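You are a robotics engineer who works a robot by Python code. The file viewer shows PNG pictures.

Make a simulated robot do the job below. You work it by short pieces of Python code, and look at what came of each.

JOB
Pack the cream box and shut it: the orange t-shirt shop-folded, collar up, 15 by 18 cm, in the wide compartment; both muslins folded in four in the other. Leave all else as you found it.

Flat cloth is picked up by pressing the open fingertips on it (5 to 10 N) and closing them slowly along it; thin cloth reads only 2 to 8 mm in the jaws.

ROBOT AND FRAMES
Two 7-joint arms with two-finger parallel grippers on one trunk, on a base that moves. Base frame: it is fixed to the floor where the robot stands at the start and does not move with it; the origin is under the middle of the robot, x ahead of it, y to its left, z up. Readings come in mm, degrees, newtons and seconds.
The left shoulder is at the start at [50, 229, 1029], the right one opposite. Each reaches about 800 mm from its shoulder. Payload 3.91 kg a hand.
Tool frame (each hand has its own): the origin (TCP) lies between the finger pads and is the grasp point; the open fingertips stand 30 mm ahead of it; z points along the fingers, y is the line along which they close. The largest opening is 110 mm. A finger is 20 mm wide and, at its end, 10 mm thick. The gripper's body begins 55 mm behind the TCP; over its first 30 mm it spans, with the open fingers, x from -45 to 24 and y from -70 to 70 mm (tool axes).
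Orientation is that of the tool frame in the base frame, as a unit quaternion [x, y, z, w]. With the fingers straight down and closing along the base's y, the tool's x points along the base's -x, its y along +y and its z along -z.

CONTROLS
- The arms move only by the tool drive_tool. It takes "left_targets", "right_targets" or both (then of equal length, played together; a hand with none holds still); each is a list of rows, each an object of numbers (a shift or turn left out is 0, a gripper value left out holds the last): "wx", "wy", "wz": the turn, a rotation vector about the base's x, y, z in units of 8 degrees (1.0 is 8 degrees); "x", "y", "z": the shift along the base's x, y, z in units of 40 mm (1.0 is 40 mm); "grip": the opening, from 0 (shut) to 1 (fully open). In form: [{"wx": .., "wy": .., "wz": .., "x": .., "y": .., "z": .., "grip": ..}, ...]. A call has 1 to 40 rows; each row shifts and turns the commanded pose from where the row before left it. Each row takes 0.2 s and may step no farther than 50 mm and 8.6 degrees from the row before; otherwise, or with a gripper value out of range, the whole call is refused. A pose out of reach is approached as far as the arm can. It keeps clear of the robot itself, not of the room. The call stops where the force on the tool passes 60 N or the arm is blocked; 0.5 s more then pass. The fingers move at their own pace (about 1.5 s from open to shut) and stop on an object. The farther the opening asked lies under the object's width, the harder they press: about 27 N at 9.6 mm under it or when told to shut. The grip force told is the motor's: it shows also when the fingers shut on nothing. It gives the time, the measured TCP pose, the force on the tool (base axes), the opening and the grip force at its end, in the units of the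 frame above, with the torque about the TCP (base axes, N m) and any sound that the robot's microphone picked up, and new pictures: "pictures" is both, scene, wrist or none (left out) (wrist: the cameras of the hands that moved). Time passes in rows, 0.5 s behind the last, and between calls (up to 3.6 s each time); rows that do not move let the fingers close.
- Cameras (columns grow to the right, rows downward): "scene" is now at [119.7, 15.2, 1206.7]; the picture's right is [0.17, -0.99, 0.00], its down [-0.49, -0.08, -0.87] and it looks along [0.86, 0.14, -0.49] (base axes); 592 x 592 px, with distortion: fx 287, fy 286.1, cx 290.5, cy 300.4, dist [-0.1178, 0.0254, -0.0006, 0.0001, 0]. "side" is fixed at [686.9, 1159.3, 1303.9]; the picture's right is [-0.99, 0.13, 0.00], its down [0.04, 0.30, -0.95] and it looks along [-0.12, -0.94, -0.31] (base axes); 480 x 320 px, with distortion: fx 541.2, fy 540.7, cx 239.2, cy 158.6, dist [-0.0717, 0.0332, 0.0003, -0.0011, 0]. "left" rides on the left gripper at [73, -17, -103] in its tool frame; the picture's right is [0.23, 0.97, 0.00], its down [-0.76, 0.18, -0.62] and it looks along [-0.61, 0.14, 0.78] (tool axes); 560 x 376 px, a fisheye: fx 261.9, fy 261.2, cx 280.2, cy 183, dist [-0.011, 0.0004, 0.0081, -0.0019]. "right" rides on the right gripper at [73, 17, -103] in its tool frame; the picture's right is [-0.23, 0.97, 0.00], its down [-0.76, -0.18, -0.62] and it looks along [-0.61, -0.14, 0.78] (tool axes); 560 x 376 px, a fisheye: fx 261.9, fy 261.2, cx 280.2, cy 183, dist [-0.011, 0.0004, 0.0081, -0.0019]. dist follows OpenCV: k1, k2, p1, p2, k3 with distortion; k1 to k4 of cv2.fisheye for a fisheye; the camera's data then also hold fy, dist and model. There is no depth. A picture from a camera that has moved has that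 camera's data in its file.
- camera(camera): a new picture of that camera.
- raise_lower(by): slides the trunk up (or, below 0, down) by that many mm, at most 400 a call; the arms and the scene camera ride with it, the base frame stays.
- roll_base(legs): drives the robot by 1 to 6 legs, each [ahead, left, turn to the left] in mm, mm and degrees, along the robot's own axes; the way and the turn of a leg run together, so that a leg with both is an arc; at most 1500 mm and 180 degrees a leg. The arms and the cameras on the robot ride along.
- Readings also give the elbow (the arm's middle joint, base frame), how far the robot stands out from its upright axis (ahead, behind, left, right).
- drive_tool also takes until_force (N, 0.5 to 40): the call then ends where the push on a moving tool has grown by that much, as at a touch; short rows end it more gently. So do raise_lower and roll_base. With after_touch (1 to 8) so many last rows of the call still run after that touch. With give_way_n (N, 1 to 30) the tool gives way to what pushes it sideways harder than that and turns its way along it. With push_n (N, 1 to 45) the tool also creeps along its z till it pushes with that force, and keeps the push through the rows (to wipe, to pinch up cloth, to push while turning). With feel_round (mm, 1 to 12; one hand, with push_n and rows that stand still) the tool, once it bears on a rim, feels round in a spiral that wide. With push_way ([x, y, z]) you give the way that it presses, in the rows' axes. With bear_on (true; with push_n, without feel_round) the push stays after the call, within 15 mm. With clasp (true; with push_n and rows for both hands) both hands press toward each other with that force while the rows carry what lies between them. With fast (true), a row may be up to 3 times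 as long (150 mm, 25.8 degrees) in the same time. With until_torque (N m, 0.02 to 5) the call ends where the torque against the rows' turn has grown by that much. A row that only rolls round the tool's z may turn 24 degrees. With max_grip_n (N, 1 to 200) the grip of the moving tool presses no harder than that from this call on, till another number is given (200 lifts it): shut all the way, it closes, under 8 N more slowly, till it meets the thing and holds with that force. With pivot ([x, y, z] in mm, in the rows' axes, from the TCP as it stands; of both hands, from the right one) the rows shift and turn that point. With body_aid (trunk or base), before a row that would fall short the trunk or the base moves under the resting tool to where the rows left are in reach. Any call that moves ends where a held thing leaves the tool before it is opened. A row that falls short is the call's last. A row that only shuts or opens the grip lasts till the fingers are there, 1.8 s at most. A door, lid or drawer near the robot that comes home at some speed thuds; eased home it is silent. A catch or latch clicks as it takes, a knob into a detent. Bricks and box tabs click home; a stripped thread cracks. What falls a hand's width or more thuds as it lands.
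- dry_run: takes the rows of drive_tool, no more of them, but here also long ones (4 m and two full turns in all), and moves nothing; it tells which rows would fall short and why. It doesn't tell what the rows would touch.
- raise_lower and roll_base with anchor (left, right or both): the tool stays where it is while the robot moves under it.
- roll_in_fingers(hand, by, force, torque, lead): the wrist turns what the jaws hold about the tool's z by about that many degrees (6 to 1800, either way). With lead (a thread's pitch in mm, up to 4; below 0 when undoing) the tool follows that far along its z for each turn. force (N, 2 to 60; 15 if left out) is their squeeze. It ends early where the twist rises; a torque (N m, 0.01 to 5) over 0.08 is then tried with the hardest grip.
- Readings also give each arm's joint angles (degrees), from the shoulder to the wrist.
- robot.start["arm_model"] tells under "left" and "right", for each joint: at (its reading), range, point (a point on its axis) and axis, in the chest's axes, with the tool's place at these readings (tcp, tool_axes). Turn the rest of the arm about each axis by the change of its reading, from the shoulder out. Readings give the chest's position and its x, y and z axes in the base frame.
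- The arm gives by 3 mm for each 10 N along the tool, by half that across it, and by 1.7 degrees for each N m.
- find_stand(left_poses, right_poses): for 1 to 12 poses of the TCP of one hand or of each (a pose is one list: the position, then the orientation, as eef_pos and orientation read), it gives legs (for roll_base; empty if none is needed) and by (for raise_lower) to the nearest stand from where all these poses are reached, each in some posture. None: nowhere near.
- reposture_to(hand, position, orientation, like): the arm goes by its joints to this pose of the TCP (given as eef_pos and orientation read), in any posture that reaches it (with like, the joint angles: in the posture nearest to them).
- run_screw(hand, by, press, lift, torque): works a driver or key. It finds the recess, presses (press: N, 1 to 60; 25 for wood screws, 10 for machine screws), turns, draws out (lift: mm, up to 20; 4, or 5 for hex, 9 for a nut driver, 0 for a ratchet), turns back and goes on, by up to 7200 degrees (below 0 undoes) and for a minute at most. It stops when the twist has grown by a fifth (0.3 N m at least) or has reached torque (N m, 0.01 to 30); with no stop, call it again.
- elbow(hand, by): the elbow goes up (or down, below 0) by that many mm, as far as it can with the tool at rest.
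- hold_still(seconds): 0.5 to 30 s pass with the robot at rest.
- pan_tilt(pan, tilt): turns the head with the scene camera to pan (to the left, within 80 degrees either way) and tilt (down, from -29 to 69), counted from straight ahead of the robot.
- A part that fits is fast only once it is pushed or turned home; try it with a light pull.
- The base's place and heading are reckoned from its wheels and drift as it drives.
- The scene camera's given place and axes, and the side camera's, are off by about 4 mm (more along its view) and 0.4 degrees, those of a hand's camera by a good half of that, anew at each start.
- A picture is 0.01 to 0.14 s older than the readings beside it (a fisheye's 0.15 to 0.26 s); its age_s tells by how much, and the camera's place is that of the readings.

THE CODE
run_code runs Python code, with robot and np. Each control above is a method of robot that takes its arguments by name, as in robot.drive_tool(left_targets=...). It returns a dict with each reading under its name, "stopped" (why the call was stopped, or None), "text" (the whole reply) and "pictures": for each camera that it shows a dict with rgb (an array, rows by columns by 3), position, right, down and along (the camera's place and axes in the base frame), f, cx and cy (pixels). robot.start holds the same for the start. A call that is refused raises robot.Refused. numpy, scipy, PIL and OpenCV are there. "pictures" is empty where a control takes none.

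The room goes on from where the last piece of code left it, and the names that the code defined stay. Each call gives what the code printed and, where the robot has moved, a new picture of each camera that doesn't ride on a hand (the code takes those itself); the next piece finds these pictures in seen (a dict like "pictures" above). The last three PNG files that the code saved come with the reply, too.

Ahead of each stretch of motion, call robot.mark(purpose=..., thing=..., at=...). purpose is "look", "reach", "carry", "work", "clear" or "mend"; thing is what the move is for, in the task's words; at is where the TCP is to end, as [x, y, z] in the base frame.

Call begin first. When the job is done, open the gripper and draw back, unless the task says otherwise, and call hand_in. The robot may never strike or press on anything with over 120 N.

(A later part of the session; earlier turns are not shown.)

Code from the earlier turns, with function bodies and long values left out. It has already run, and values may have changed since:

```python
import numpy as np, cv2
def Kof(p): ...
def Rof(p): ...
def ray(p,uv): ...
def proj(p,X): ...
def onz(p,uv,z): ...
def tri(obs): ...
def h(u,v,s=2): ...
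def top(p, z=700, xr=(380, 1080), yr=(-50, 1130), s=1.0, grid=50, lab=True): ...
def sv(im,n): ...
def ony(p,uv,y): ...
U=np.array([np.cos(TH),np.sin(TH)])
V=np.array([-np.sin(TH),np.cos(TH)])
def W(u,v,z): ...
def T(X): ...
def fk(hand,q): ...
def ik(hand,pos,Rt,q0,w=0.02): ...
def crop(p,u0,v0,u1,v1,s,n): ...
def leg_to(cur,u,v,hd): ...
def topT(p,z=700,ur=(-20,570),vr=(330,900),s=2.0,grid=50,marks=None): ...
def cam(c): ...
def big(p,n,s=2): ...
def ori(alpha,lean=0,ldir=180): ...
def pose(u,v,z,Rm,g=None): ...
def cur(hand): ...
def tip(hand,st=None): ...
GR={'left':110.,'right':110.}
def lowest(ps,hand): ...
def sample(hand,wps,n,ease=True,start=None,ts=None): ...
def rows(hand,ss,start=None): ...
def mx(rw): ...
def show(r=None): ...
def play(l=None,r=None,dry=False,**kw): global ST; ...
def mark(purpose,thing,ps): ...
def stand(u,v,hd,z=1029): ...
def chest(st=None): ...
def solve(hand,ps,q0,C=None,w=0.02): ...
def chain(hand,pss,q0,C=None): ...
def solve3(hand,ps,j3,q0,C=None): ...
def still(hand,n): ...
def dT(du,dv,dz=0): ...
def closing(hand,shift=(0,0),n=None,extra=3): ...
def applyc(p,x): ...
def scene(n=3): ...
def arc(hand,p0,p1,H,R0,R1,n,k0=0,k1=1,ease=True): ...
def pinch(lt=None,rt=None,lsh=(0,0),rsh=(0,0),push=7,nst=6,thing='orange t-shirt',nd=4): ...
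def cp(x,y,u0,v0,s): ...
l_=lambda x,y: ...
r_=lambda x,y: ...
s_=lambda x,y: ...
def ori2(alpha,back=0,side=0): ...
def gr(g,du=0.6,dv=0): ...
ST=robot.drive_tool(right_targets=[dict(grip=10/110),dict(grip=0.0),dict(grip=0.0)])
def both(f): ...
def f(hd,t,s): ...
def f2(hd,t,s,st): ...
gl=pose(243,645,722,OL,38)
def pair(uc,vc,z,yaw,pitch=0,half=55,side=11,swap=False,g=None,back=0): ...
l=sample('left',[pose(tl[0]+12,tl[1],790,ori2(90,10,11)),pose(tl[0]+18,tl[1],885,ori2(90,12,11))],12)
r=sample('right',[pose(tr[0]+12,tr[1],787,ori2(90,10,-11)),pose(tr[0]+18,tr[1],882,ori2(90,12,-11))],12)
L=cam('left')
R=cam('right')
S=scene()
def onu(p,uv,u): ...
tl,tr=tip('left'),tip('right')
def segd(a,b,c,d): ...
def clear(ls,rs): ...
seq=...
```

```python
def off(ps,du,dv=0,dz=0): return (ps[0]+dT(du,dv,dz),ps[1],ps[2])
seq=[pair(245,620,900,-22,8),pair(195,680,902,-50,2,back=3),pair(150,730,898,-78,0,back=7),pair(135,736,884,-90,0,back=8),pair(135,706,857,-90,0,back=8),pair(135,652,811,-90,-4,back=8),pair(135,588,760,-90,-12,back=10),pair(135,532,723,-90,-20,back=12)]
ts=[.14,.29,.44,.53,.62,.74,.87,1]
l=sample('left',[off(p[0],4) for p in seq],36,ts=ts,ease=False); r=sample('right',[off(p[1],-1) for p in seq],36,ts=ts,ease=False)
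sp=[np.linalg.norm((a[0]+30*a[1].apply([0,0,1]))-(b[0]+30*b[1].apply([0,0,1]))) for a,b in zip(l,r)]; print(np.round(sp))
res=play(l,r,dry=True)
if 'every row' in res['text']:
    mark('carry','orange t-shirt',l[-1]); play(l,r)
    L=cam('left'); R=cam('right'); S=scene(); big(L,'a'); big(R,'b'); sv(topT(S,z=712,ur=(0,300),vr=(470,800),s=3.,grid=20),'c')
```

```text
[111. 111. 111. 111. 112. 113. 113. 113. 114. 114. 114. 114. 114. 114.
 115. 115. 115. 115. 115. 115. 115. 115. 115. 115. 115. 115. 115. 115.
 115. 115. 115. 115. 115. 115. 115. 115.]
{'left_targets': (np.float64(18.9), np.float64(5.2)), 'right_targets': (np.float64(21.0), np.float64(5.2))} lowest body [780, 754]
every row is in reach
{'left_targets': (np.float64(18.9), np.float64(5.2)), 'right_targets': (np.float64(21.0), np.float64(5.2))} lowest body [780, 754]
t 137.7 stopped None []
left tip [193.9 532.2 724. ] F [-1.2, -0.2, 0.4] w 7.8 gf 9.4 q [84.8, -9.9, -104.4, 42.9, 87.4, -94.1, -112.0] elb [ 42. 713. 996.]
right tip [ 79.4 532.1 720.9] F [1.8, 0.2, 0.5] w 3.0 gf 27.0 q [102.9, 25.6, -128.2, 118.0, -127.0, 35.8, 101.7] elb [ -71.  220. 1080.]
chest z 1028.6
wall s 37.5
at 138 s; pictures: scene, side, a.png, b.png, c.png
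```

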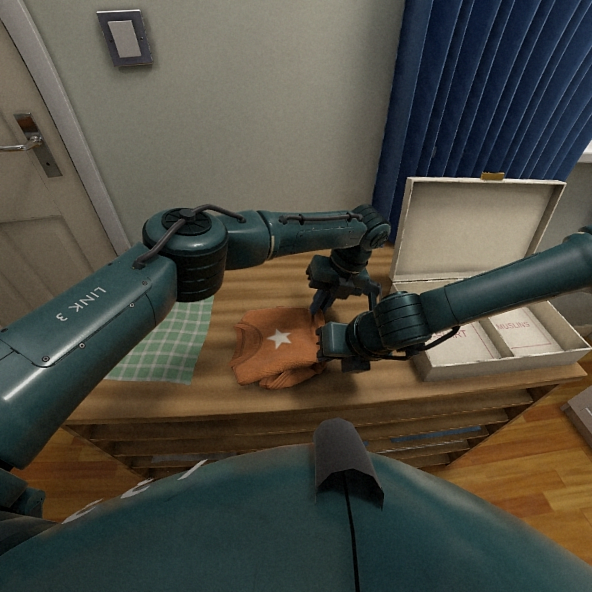

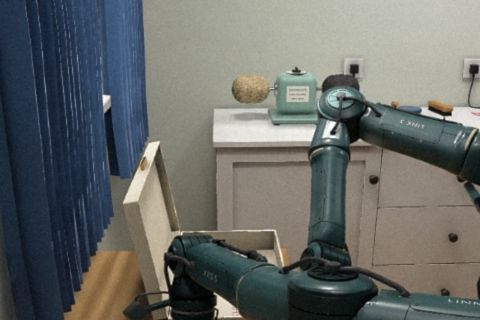

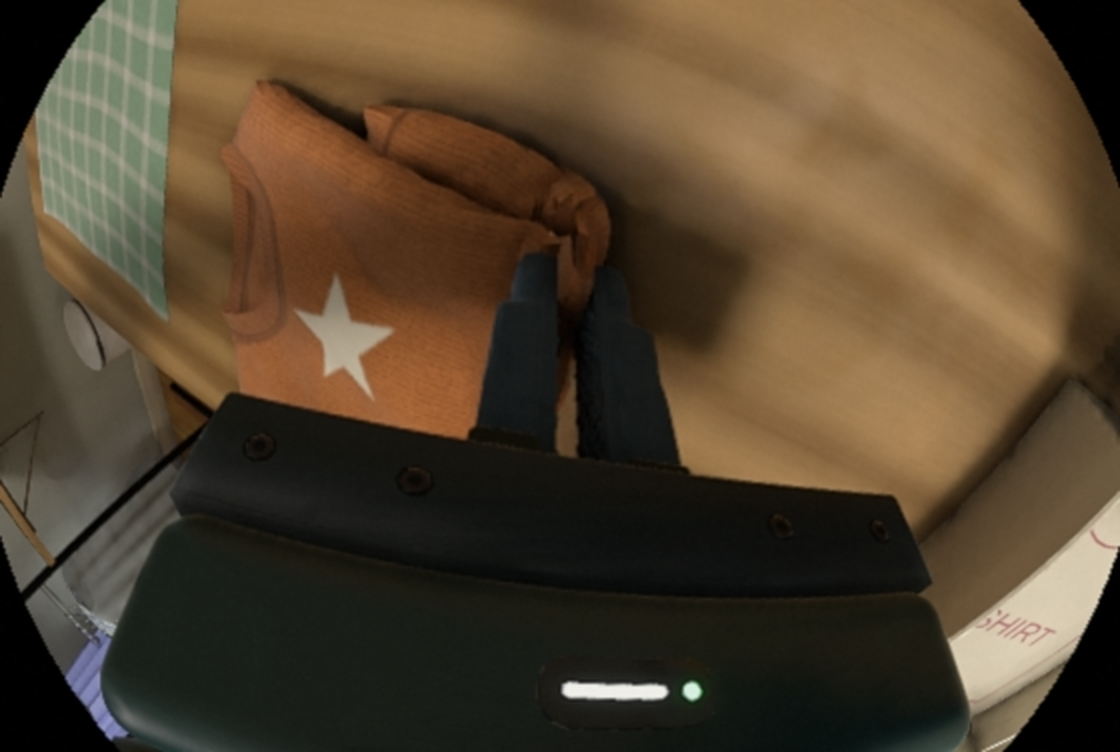

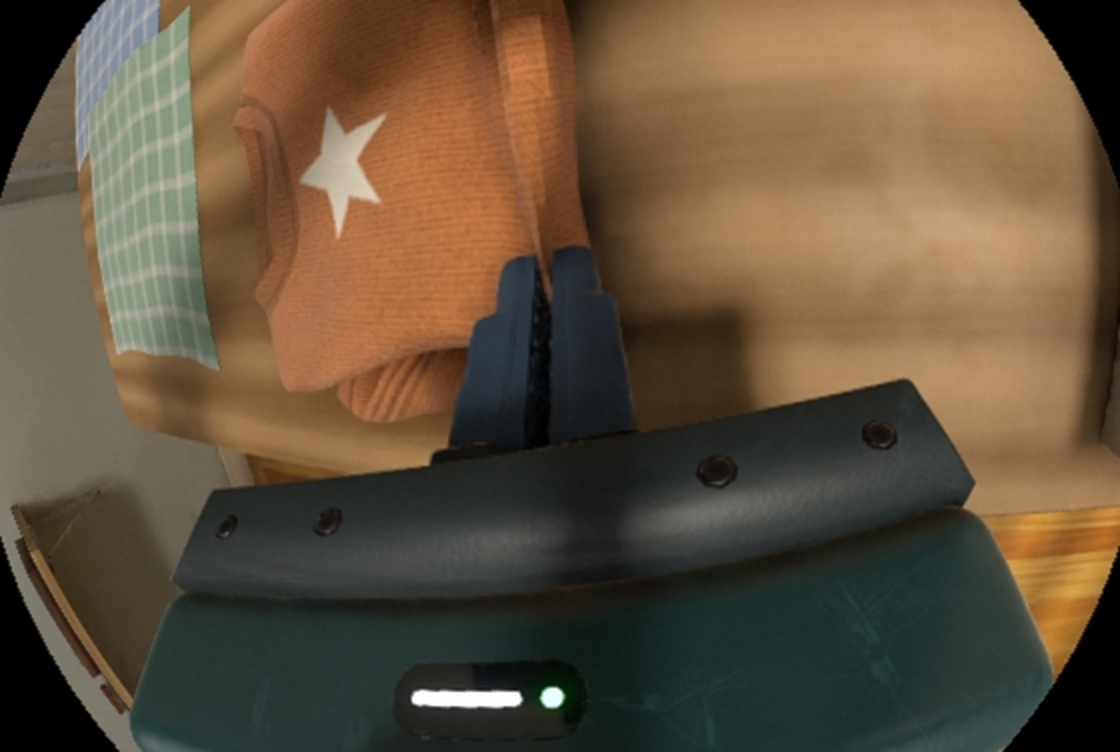

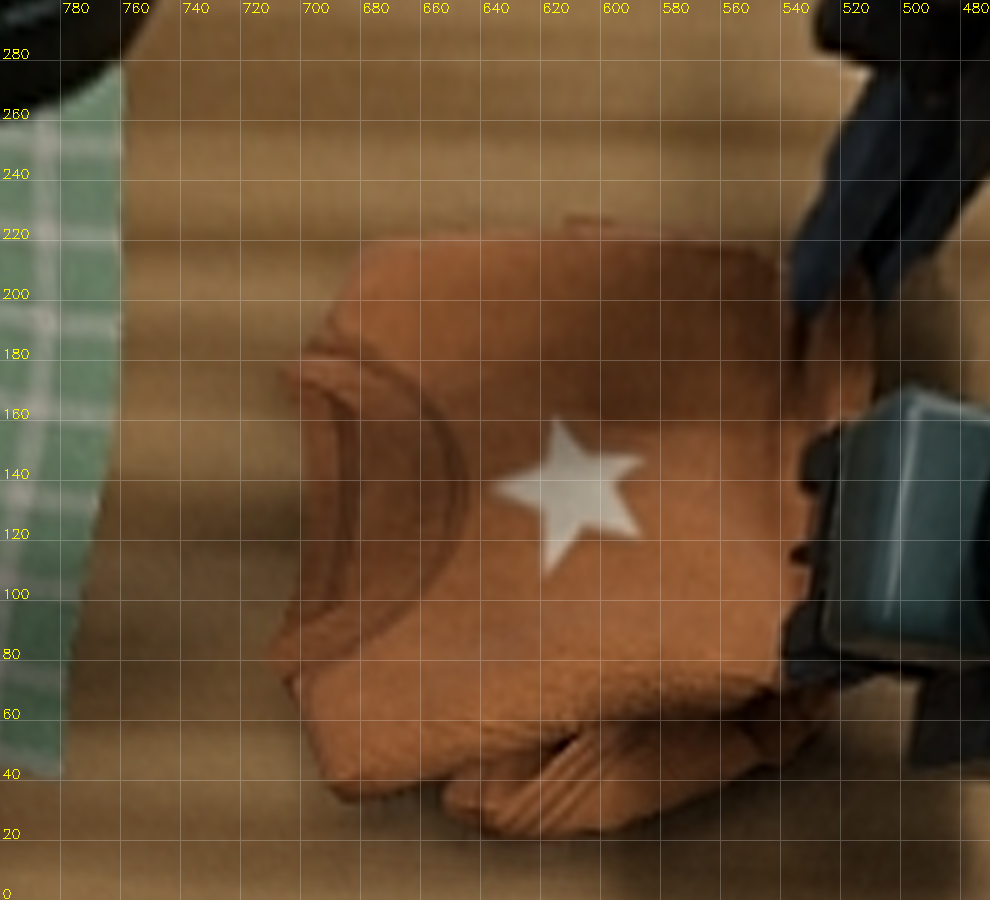

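```python
H=53.5
seq=[pair(135,505,790,-90,-3,half=H,back=10),pair(135,455,862,-90,14,half=H,back=10),pair(135,398,897,-90,24,half=H,back=10),pair(135,392,884,-90,25,half=H,back=10),pair(135,420,858,-90,25,half=H,back=10),pair(135,470,813,-90,23,half=H,back=10),pair(135,530,762,-90,22,half=H,back=9),pair(135,582,724,-90,22,half=H,back=8)]
ts=[.15,.31,.46,.52,.61,.73,.87,1]
l=sample('left',[off(p[0],4) for p in seq],32,ts=ts,ease=False); r=sample('right',[off(p[1],-1) for p in seq],32,ts=ts,ease=False)
clear(l[::5],r[::5])
res=play(l,r,dry=True)
```

```text
[  86.   -7. -102.   47.   89.  -93. -112.] 0 [ 107.   24. -128.  119. -121.   39.  100.] 0 fore-L/hand-R 169.0 hand-L/fore-R 195.0 fore/fore 175.0 up 274.0 385.0
[  91.    1.  -92.   58.   94.  -88. -113.] 0 [ 119.   20. -124.  119.  -99.   56.   89.] 0 fore-L/hand-R 171.0 hand-L/fore-R 194.0 fore/fore 175.0 up 277.0 394.0
[  94.    1.  -84.   57.   97.  -83. -116.] 0 [ 129.   19. -123.  118.  -88.   71.   80.] 0 fore-L/hand-R 172.0 hand-L/fore-R 194.0 fore/fore 174.0 up 273.0 408.0
[  93.   -4.  -81.   50.   98.  -78. -120.] 0 [ 133.   21. -127.  119.  -89.   76.   76.] 0 fore-L/hand-R 170.0 hand-L/fore-R 194.0 fore/fore 170.0 up 266.0 416.0
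[  88.    6.  -83.   64.   96.  -74. -118.] 0 [ 126.   12. -126.  116.  -92.   74.   86.] 0 fore-L/hand-R 175.0 hand-L/fore-R 194.0 fore/fore 175.0 up 276.0 396.0
[  83.   18.  -86.   75.   94.  -71. -118.] 0 [ 117.   -1. -126.  108.  -94.   72.   94.] 0 fore-L/hand-R 176.0 hand-L/fore-R 194.0 fore/fore 176.0 up 268.0 377.0
[  77.   27.  -87.   81.   93.  -67. -123.] 0 [ 108.  -13. -126.   96.  -93.   73.   96.] 0 fore-L/hand-R 171.0 hand-L/fore-R 194.0 fore/fore 171.0 up 251.0 371.0
{'left_targets': (np.float64(17.9), np.float64(3.5)), 'right_targets': (np.float64(17.9), np.float64(3.5))} lowest body [777, 757]
every row is in reach
at 138 s; pictures: scene, side
```

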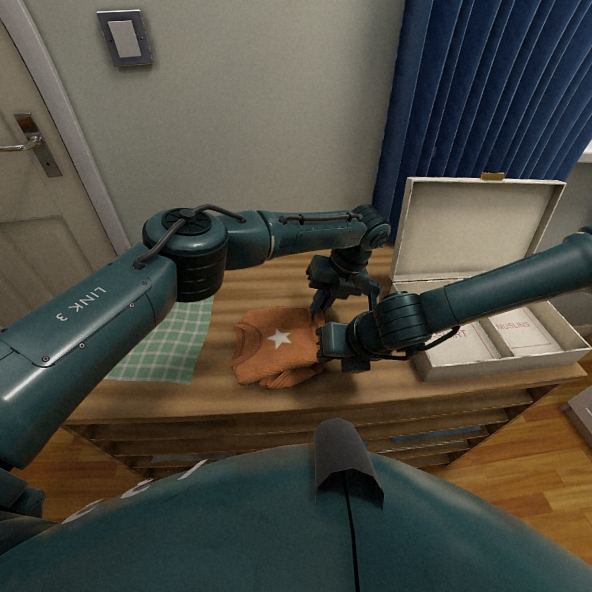

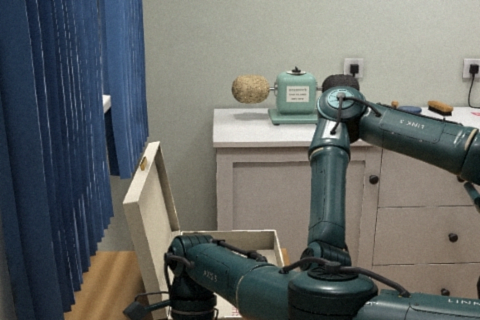

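```python
us=[137,142,148,150,150,150,150,150]
seq=[pair(us[0],505,790,-90,-3,half=H,back=10),pair(us[1],455,862,-90,14,half=H,back=11),pair(us[2],398,899,-90,24,half=H,back=12),pair(150,392,886,-90,25,half=H,back=12),pair(150,420,860,-90,25,half=H,back=12),pair(150,470,815,-90,23,half=H,back=11),pair(150,530,763,-90,22,half=H,back=9),pair(150,582,724,-90,22,half=H,back=8)]
l=sample('left',[off(p[0],4) for p in seq],32,ts=ts,ease=False); r=sample('right',[off(p[1],-1) for p in seq],32,ts=ts,ease=False)
res=play(l,r,dry=True)
if 'every row' in res['text']:
    mark('mend','orange t-shirt',l[-1]); play(l,r)
    L=cam('left'); R=cam('right'); S=scene(); big(L,'a'); big(R,'b'); sv(topT(S,z=712,ur=(0,300),vr=(340,700),s=3.,grid=20),'c')
```

```text
{'left_targets': (np.float64(18.0), np.float64(3.5)), 'right_targets': (np.float64(17.9), np.float64(3.5))} lowest body [777, 757]
every row is in reach
{'left_targets': (np.float64(18.0), np.float64(3.5)), 'right_targets': (np.float64(17.9), np.float64(3.5))} lowest body [777, 757]
t 144.6 stopped None []
left tip [207.2 581.8 724.7] F [-0.3, -0.1, 0.3] w 7.7 gf 8.8 q [76.3, 27.6, -86.7, 76.9, 93.5, -67.8, -126.5] elb [ 56. 912. 963.]
right tip [ 95.8 581.9 721.7] F [0.2, 1.1, 0.7] w 3.0 gf 26.9 q [100.4, -11.5, -121.2, 90.3, -99.1, 79.1, 92.2] elb [ -18.  411. 1073.]
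chest z 1028.5
wall s 31.2
at 145 s; pictures: scene, side, a.png, b.png, c.png
```

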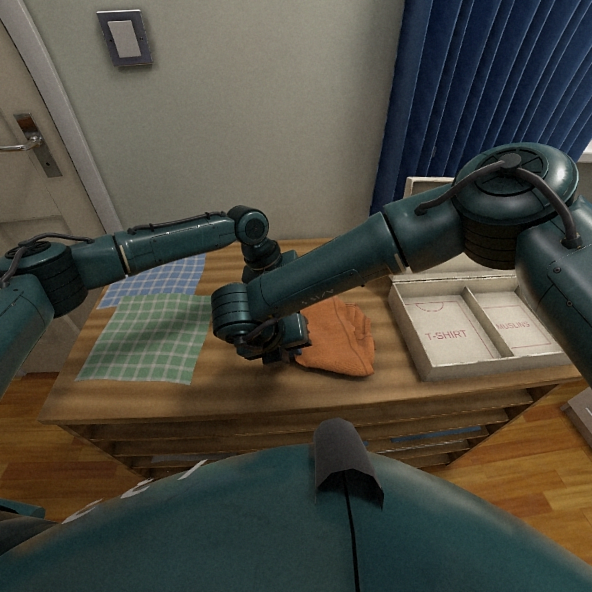

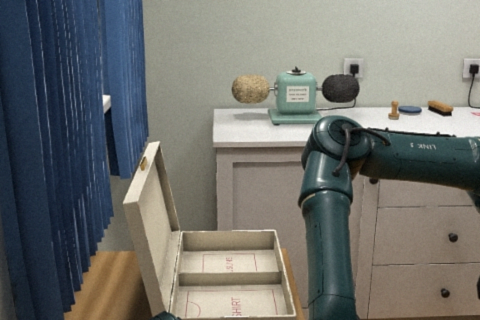

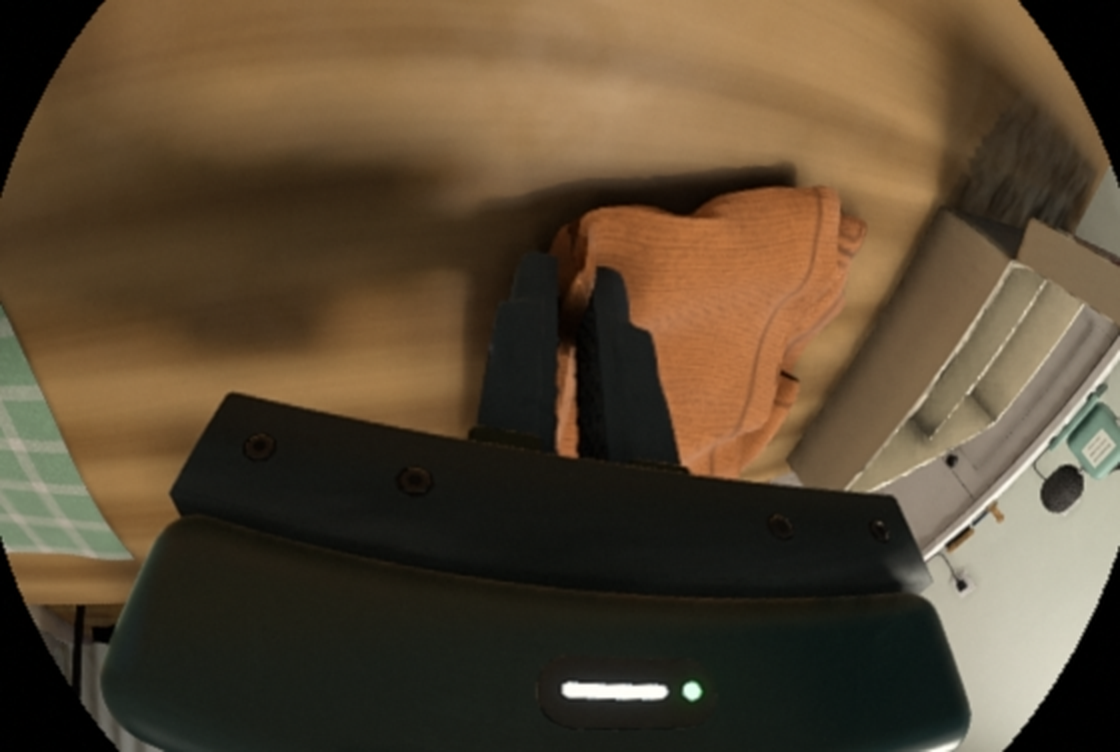

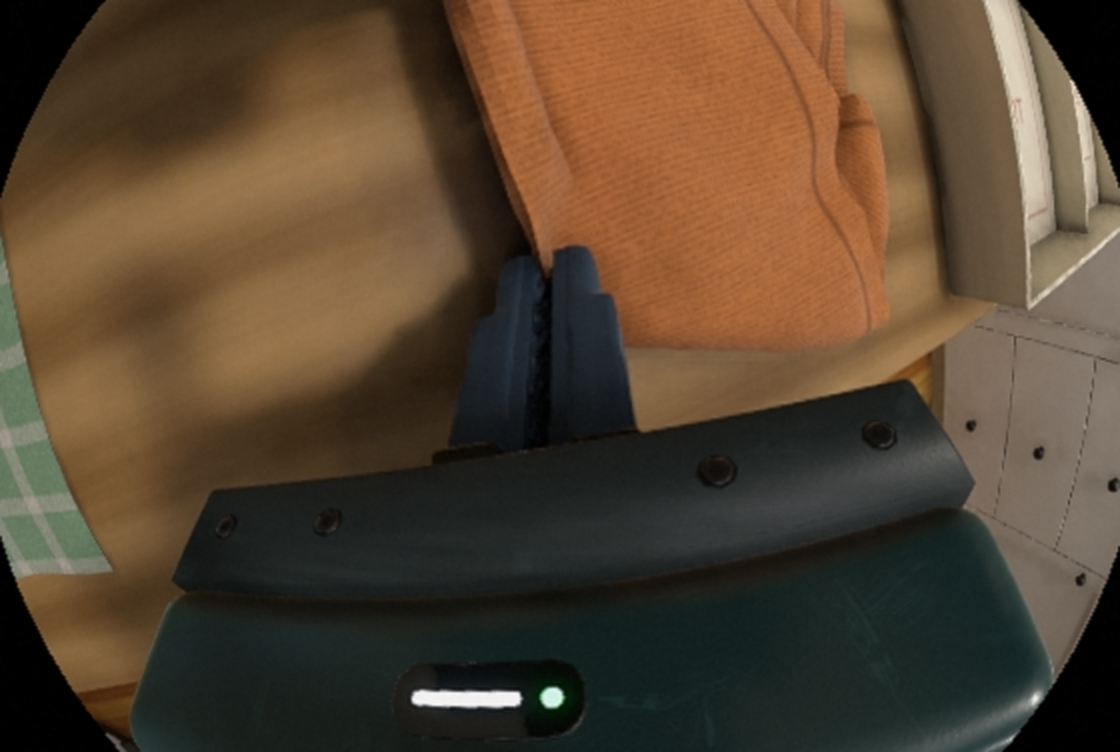

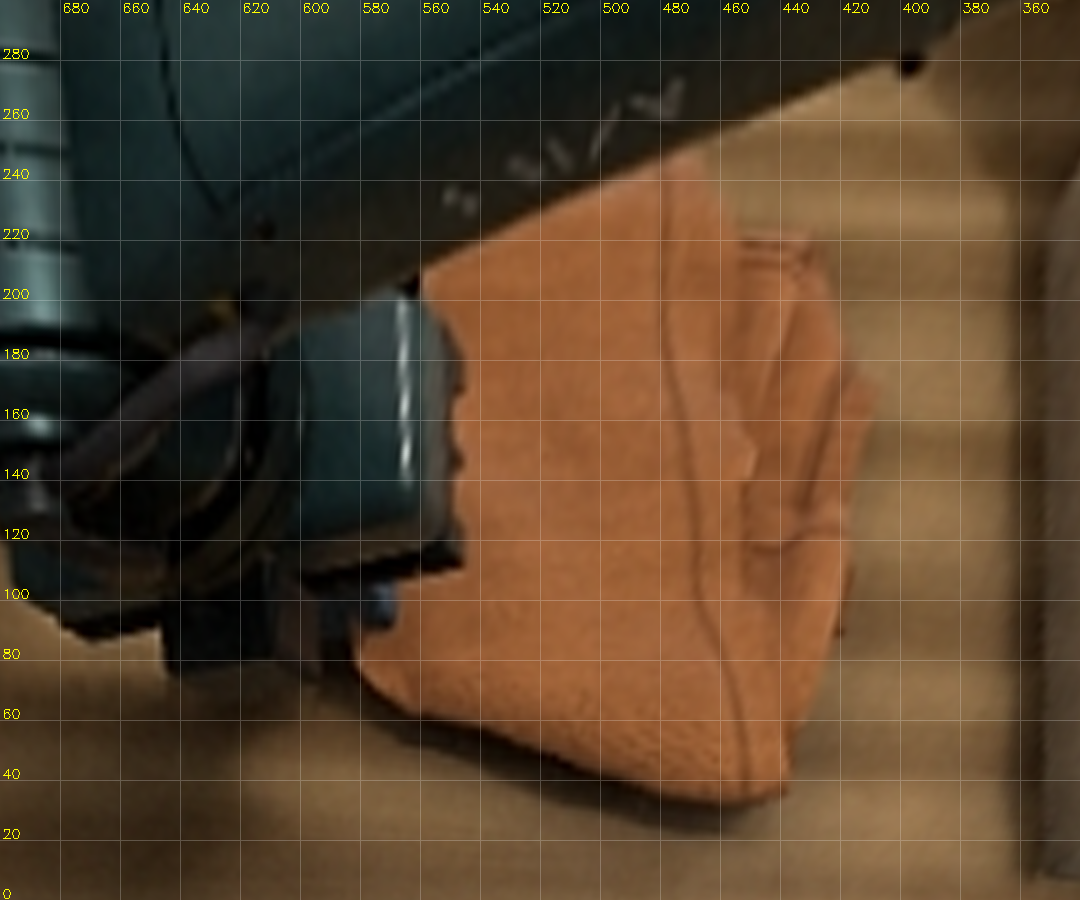

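```python
tl,tr=tip('left'),tip('right'); RL,RR=cur('left')[1],cur('right')[1]
l=sample('left',[pose(tl[0],tl[1]+2,tl[2]+1,RL,24),pose(tl[0],tl[1]+18,tl[2]+35,RL,30),pose(250,540,825,ori2(45,12,14),30)],14,ease=False,ts=[.22,.48,1])
r=sample('right',[pose(tr[0],tr[1]+2,tr[2]+1,RR,22),pose(tr[0]-8,tr[1]+12,tr[2]+35,RR,30),pose(50,500,825,ori2(45,18,0),30)],14,ease=False,ts=[.22,.48,1])
res=play(l,r,dry=True)
if 'every row' in res['text']:
    mark('mend','orange t-shirt',l[-1]); play(l,r)
    L=cam('left'); R=cam('right'); S=scene(); big(L,'a'); big(R,'b')
    sv(np.hstack([topT(p,z=715,ur=(0,300),vr=(390,630),s=2.,grid=20) for p in (L,R,S)]),'c')
```

```text
{'left_targets': (np.float64(20.1), np.float64(6.5)), 'right_targets': (np.float64(27.4), np.float64(6.4))} lowest body [777, 756]
every row is in reach
{'left_targets': (np.float64(20.1), np.float64(6.5)), 'right_targets': (np.float64(27.4), np.float64(6.4))} lowest body [777, 756]
t 153.5 stopped None []
left tip [250.6 540.5 825.4] F [0.3, 0.0, 0.5] w 29.0 gf 0.1 q [89.3, 18.8, -88.4, 75.1, 83.7, -73.3, -68.9] elb [  72.  863. 1028.]
right tip [ 49.6 500.4 825.3] F [0.0, 0.5, 0.2] w 30.2 gf 0.0 q [113.7, 25.1, -113.0, 123.0, -97.2, 66.8, 43.0] elb [ -84.  227. 1140.]
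chest z 1031.4
wall s 23.7
at 154 s; pictures: scene, side, a.png, b.png, c.png
```

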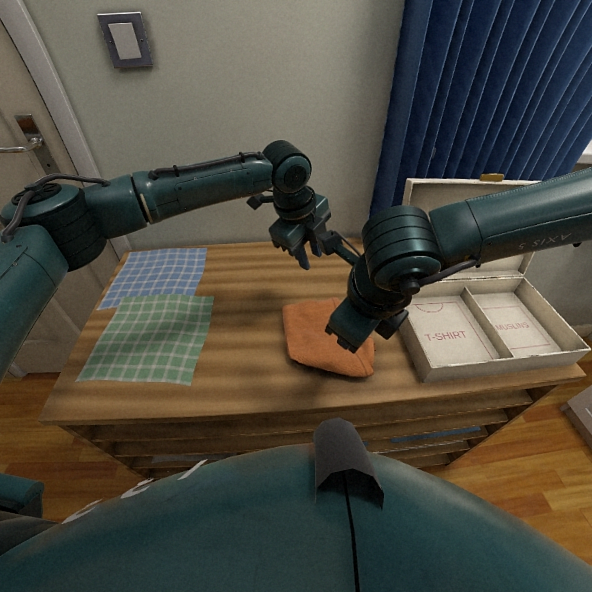

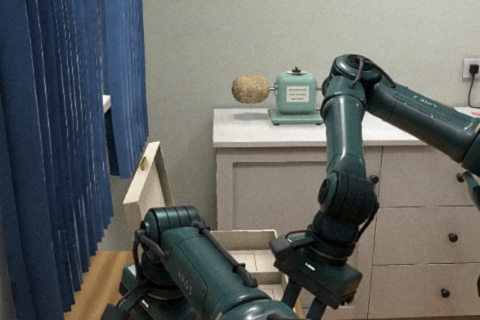

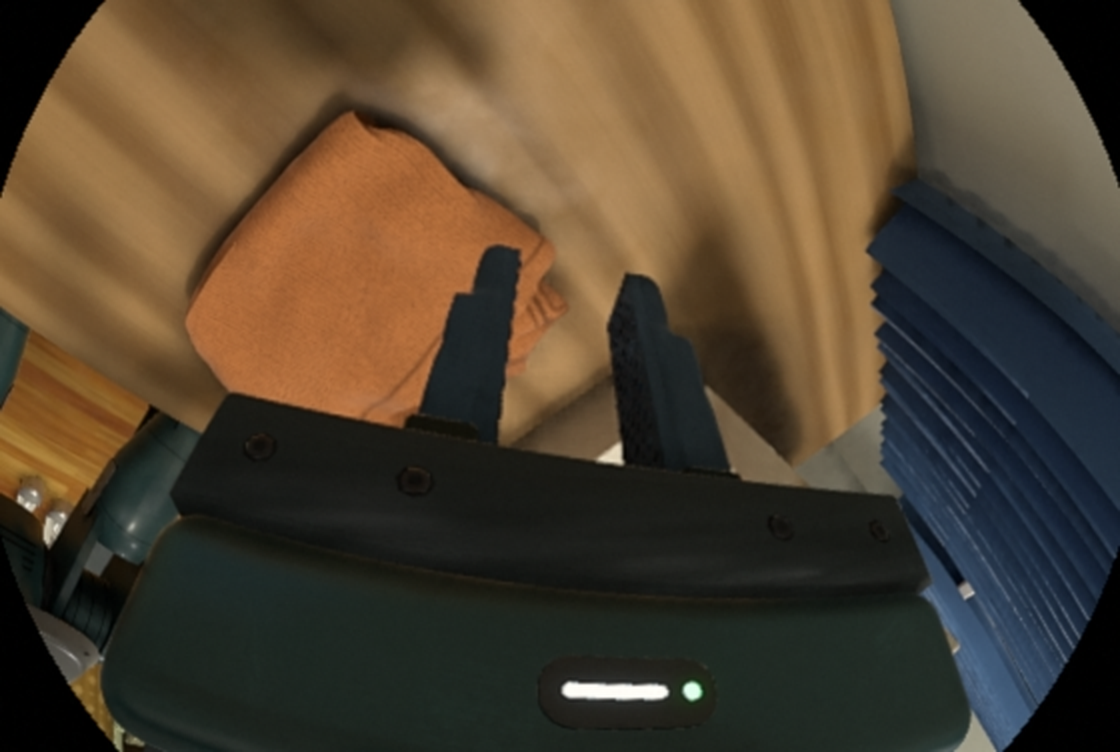

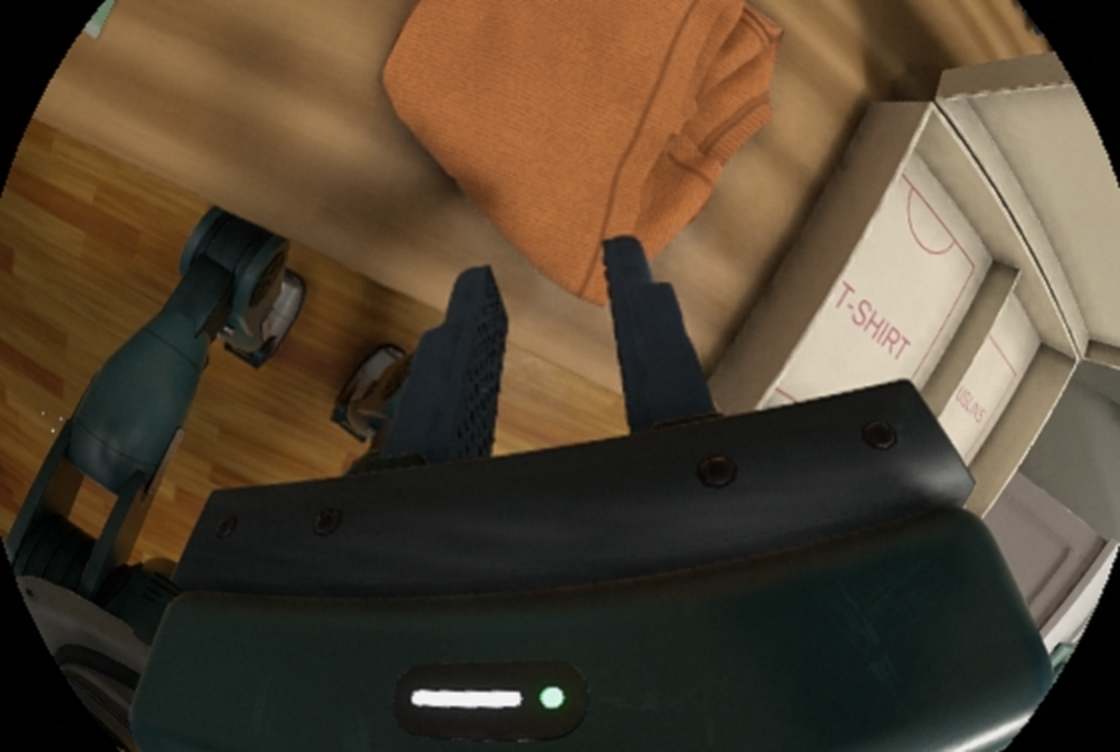

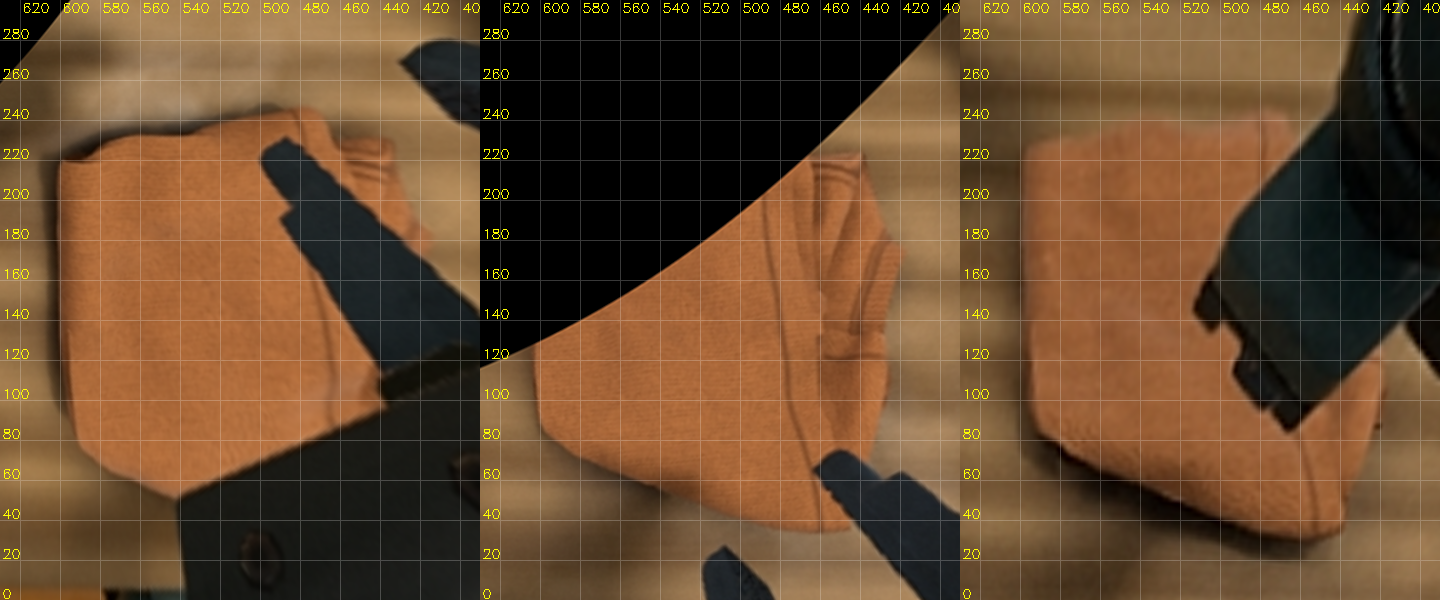

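```python
OL=ori2(0,22,0); OR=ori2(0,20,0)
pl=pose(238,492,735,OL,26); pr=pose(58,467,732,OR,26)
l=sample('left',[pose(243,498,775,ori2(8,20,3)),pl],12); r=sample('right',[pose(55,472,772,ori2(8,20,0)),pr],12)
l2=l+[pose(238,492,712,OL,0),pose(240,600,810,ori2(0,15,10)),pose(242,730,715,ori2(0,10,25)),pose(242,760,718,ori2(0,10,25))]
r2=r+[pose(58,467,710,OR,0),pose(58,600,810,ori2(0,15,0)),pose(60,730,715,ori2(0,10,-10)),pose(60,758,718,ori2(0,10,-16))]
res=play(l2,r2,dry=True); clear(l2[-5:],r2[-5:])
```

```text
{'left_targets': (np.float64(168.2), np.float64(15.8)), 'right_targets': (np.float64(166.9), np.float64(11.2))} lowest body [754, 772]
every row is in reach
[  87.    1. -104.   66.   71.  -71.  -98.] 0 [  96.   31. -115.  122. -119.   66.   89.] 0 fore-L/hand-R 164.0 hand-L/fore-R 174.0 fore/fore 172.0 up 320.0 396.0
[  85.    0. -105.   64.   69.  -69.  -98.] 0 [  93.   30. -117.  121. -123.   65.   90.] 0 fore-L/hand-R 164.0 hand-L/fore-R 174.0 fore/fore 172.0 up 319.0 395.0
[  93.   28.  -96.   87.   82.  -71. -109.] 0 [ 100.    9. -101.  109.  -99.   78.   91.] 0 fore-L/hand-R 177.0 hand-L/fore-R 187.0 fore/fore 183.0 up 290.0 399.0
[  77.   52.  -93.   89.   93.  -52. -138.] 0 [  85.  -10. -105.   87. -104.   66.   89.] 0 fore-L/hand-R 215.0 hand-L/fore-R 227.0 fore/fore 224.0 up 291.0 446.0
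[  77.   56.  -92.   90.   96.  -53. -143.] 0 [  83.  -10. -103.   85. -105.   61.   88.] 0 fore-L/hand-R 225.0 hand-L/fore-R 240.0 fore/fore 238.0 up 296.0 445.0
at 154 s; pictures: scene, side
```

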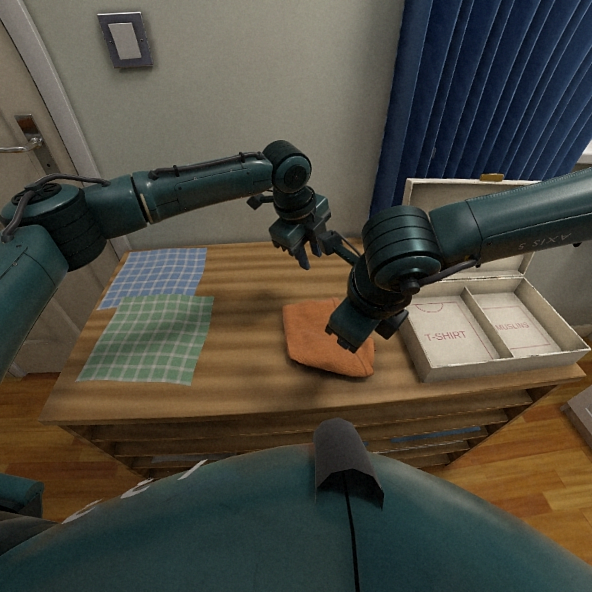

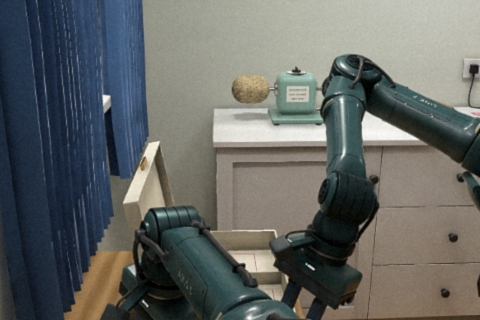

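```python
def closing(hand,shift=(0,0),n=None,extra=3):
    c=cur(hand); g0=GR[hand]; n=n or int(g0//4.2)
    gs=list(np.linspace(g0,10,n)[1:])+[0.]
    ss=[(c[0]+dT(*shift)*(i+1)/n,c[1],gs[i]) for i in range(n)]
    return ss+[ss[-1]]*extra
def rows(hand,ss,start=None):
    p,Rm,_=start or cur(hand); out=[]; gl=GR[hand]
    for i,(q,Rq,g) in enumerate(ss):
        d=(q-p)/40; w=np.degrees((Rq*Rm.inv()).as_rotvec())/8
        row=dict(x=float(d[0]),y=float(d[1]),z=float(d[2]),wx=float(w[0]),wy=float(w[1]),wz=float(w[2]))
        if g is not None and (abs(g-gl)>=3.6 or (i==len(ss)-1 and abs(g-gl)>1e-3)):
            row['grip']=float(np.clip(g/110,0,1)); gl=g
        out.append(row); p,Rm=q,Rq
    return out
pl=pose(238,492,722,OL,26); pr=pose(58,467,718,OR,26)
l=sample('left',[pose(243,498,775,ori2(8,20,3)),pl],12); r=sample('right',[pose(55,472,772,ori2(8,20,0)),pr],12)
mark('mend','orange t-shirt',pl); play(l,r)
play(still('left',7)+closing('left',(0,10),5),still('right',7)+closing('right',(0,10),5),push_n=6,push_way=[0,0,-1])
L=cam('left'); R=cam('right'); big(L,'a'); big(R,'b')
```

```text
{'left_targets': (np.float64(18.7), np.float64(6.7)), 'right_targets': (np.float64(17.8), np.float64(6.3))} lowest body [784, 782]
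t 156.5 stopped None []
left tip [237.7 490.9 721.8] F [0.2, 0.1, 0.8] w 25.9 gf 0.0 q [86.2, 0.5, -104.9, 64.7, 70.3, -70.6, -98.1] elb [  62.  766. 1003.]
right tip [ 57.6 466.8 718.4] F [-0.1, 0.5, 0.5] w 26.2 gf 0.1 q [99.0, 28.7, -121.1, 121.5, -120.2, 62.1, 92.2] elb [ -78.  207. 1063.]
chest z 1029.0
wall s 3.1
{'left_targets': (np.float64(2.0), np.float64(0.0)), 'right_targets': (np.float64(2.0), np.float64(0.0))} lowest body [783, 783]
t 159.7 stopped None []
left tip [237.9 500.8 707. ] F [0.2, -0.6, 6.5] w 2.7 gf 8.3 q [84.8, 2.1, -105.7, 66.2, 68.4, -69.0, -97.1] elb [ 63. 774. 995.]
right tip [ 58.2 476.4 707.6] F [-0.6, -0.9, 5.5] w 3.2 gf 5.2 q [96.9, 26.7, -120.9, 120.0, -121.6, 62.4, 93.4] elb [ -69.  216. 1053.]
chest z 1029.0
wall s 14.2
at 160 s; pictures: scene, side, a.png, b.png
```

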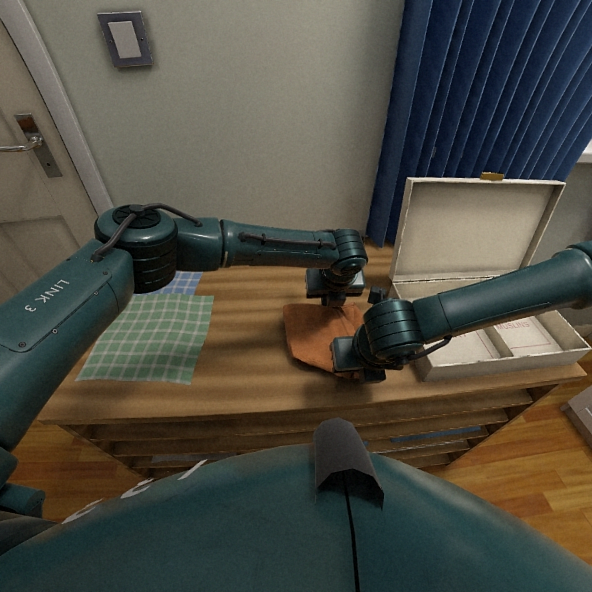

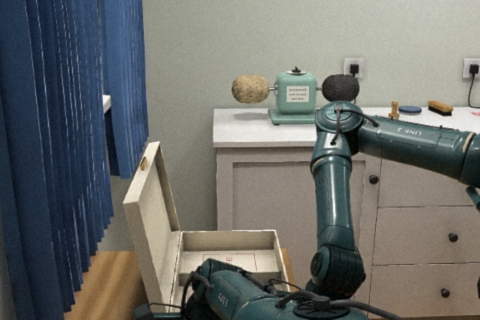

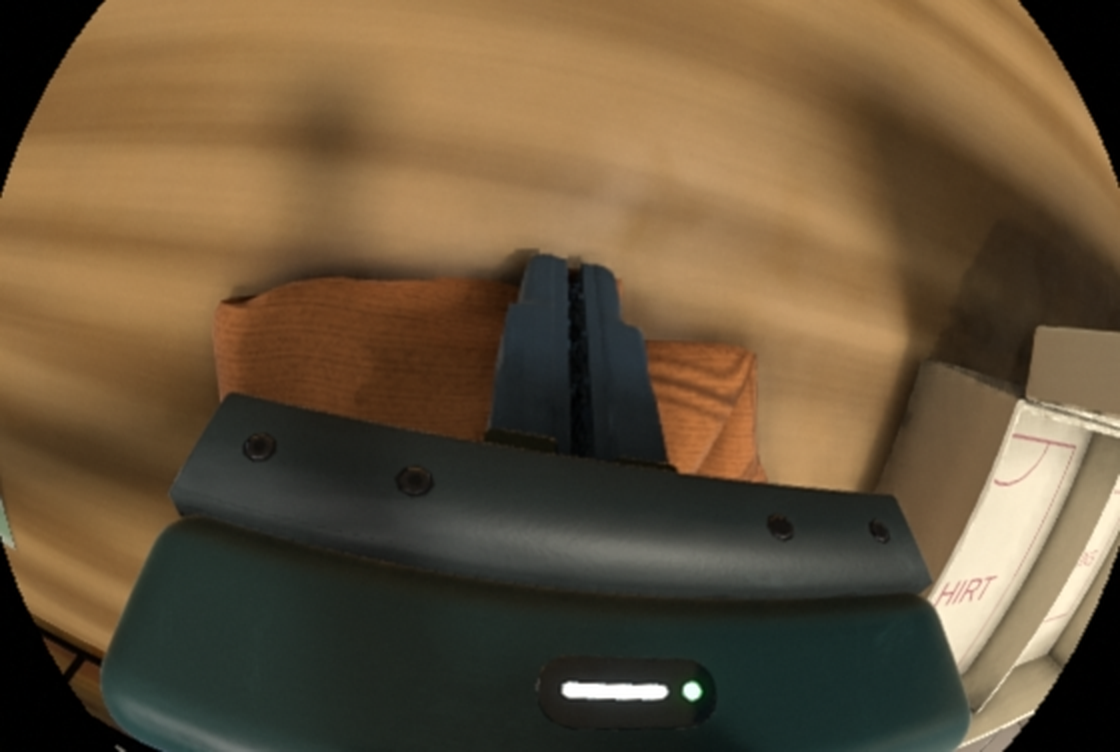

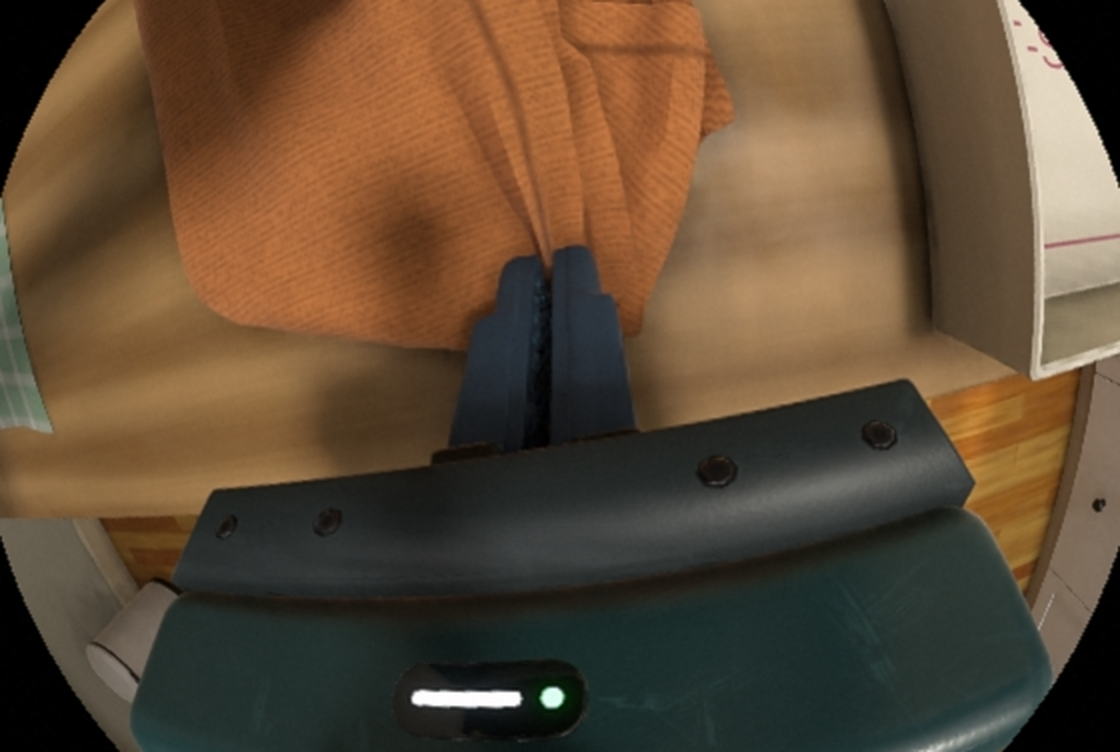

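```python
tl,tr=tip('left'),tip('right')
l=arc('left',tl,(244,712,722),85,cur('left')[1],ori2(0,10,25),20)
r=arc('right',tr,(66,718,718),100,cur('right')[1],ori2(0,10,-8),20)
res=play(l,r,dry=True)
if 'every row' in res['text']:
    mark('mend','orange t-shirt',l[-1]); play(l,r)
    L=cam('left'); R=cam('right'); S=scene(); big(L,'a'); big(R,'b')
    sv(np.vstack([topT(p,z=708,ur=(-20,300),vr=(380,800),s=1.5,grid=20) for p in (L,R,S)]),'c')
```

```text
{'left_targets': (np.float64(22.3), np.float64(2.1)), 'right_targets': (np.float64(24.1), np.float64(1.0))} lowest body [761, 780]
every row is in reach
{'left_targets': (np.float64(22.3), np.float64(2.1)), 'right_targets': (np.float64(24.1), np.float64(1.0))} lowest body [761, 780]
t 164.2 stopped None []
left tip [244.2 712.4 719. ] F [0.5, -0.2, 0.4] w 2.7 gf 8.6 q [78.6, 49.5, -94.0, 88.8, 92.8, -52.4, -135.3] elb [  12. 1019.  985.]
right tip [ 66.2 717.9 715.4] F [0.2, -0.2, 0.2] w 3.0 gf 4.1 q [90.8, -10.3, -109.1, 86.4, -98.5, 62.4, 88.9] elb [ -15.  406. 1027.]
chest z 1029.8
wall s 15.6
at 164 s; pictures: scene, side, a.png, b.png, c.png
```

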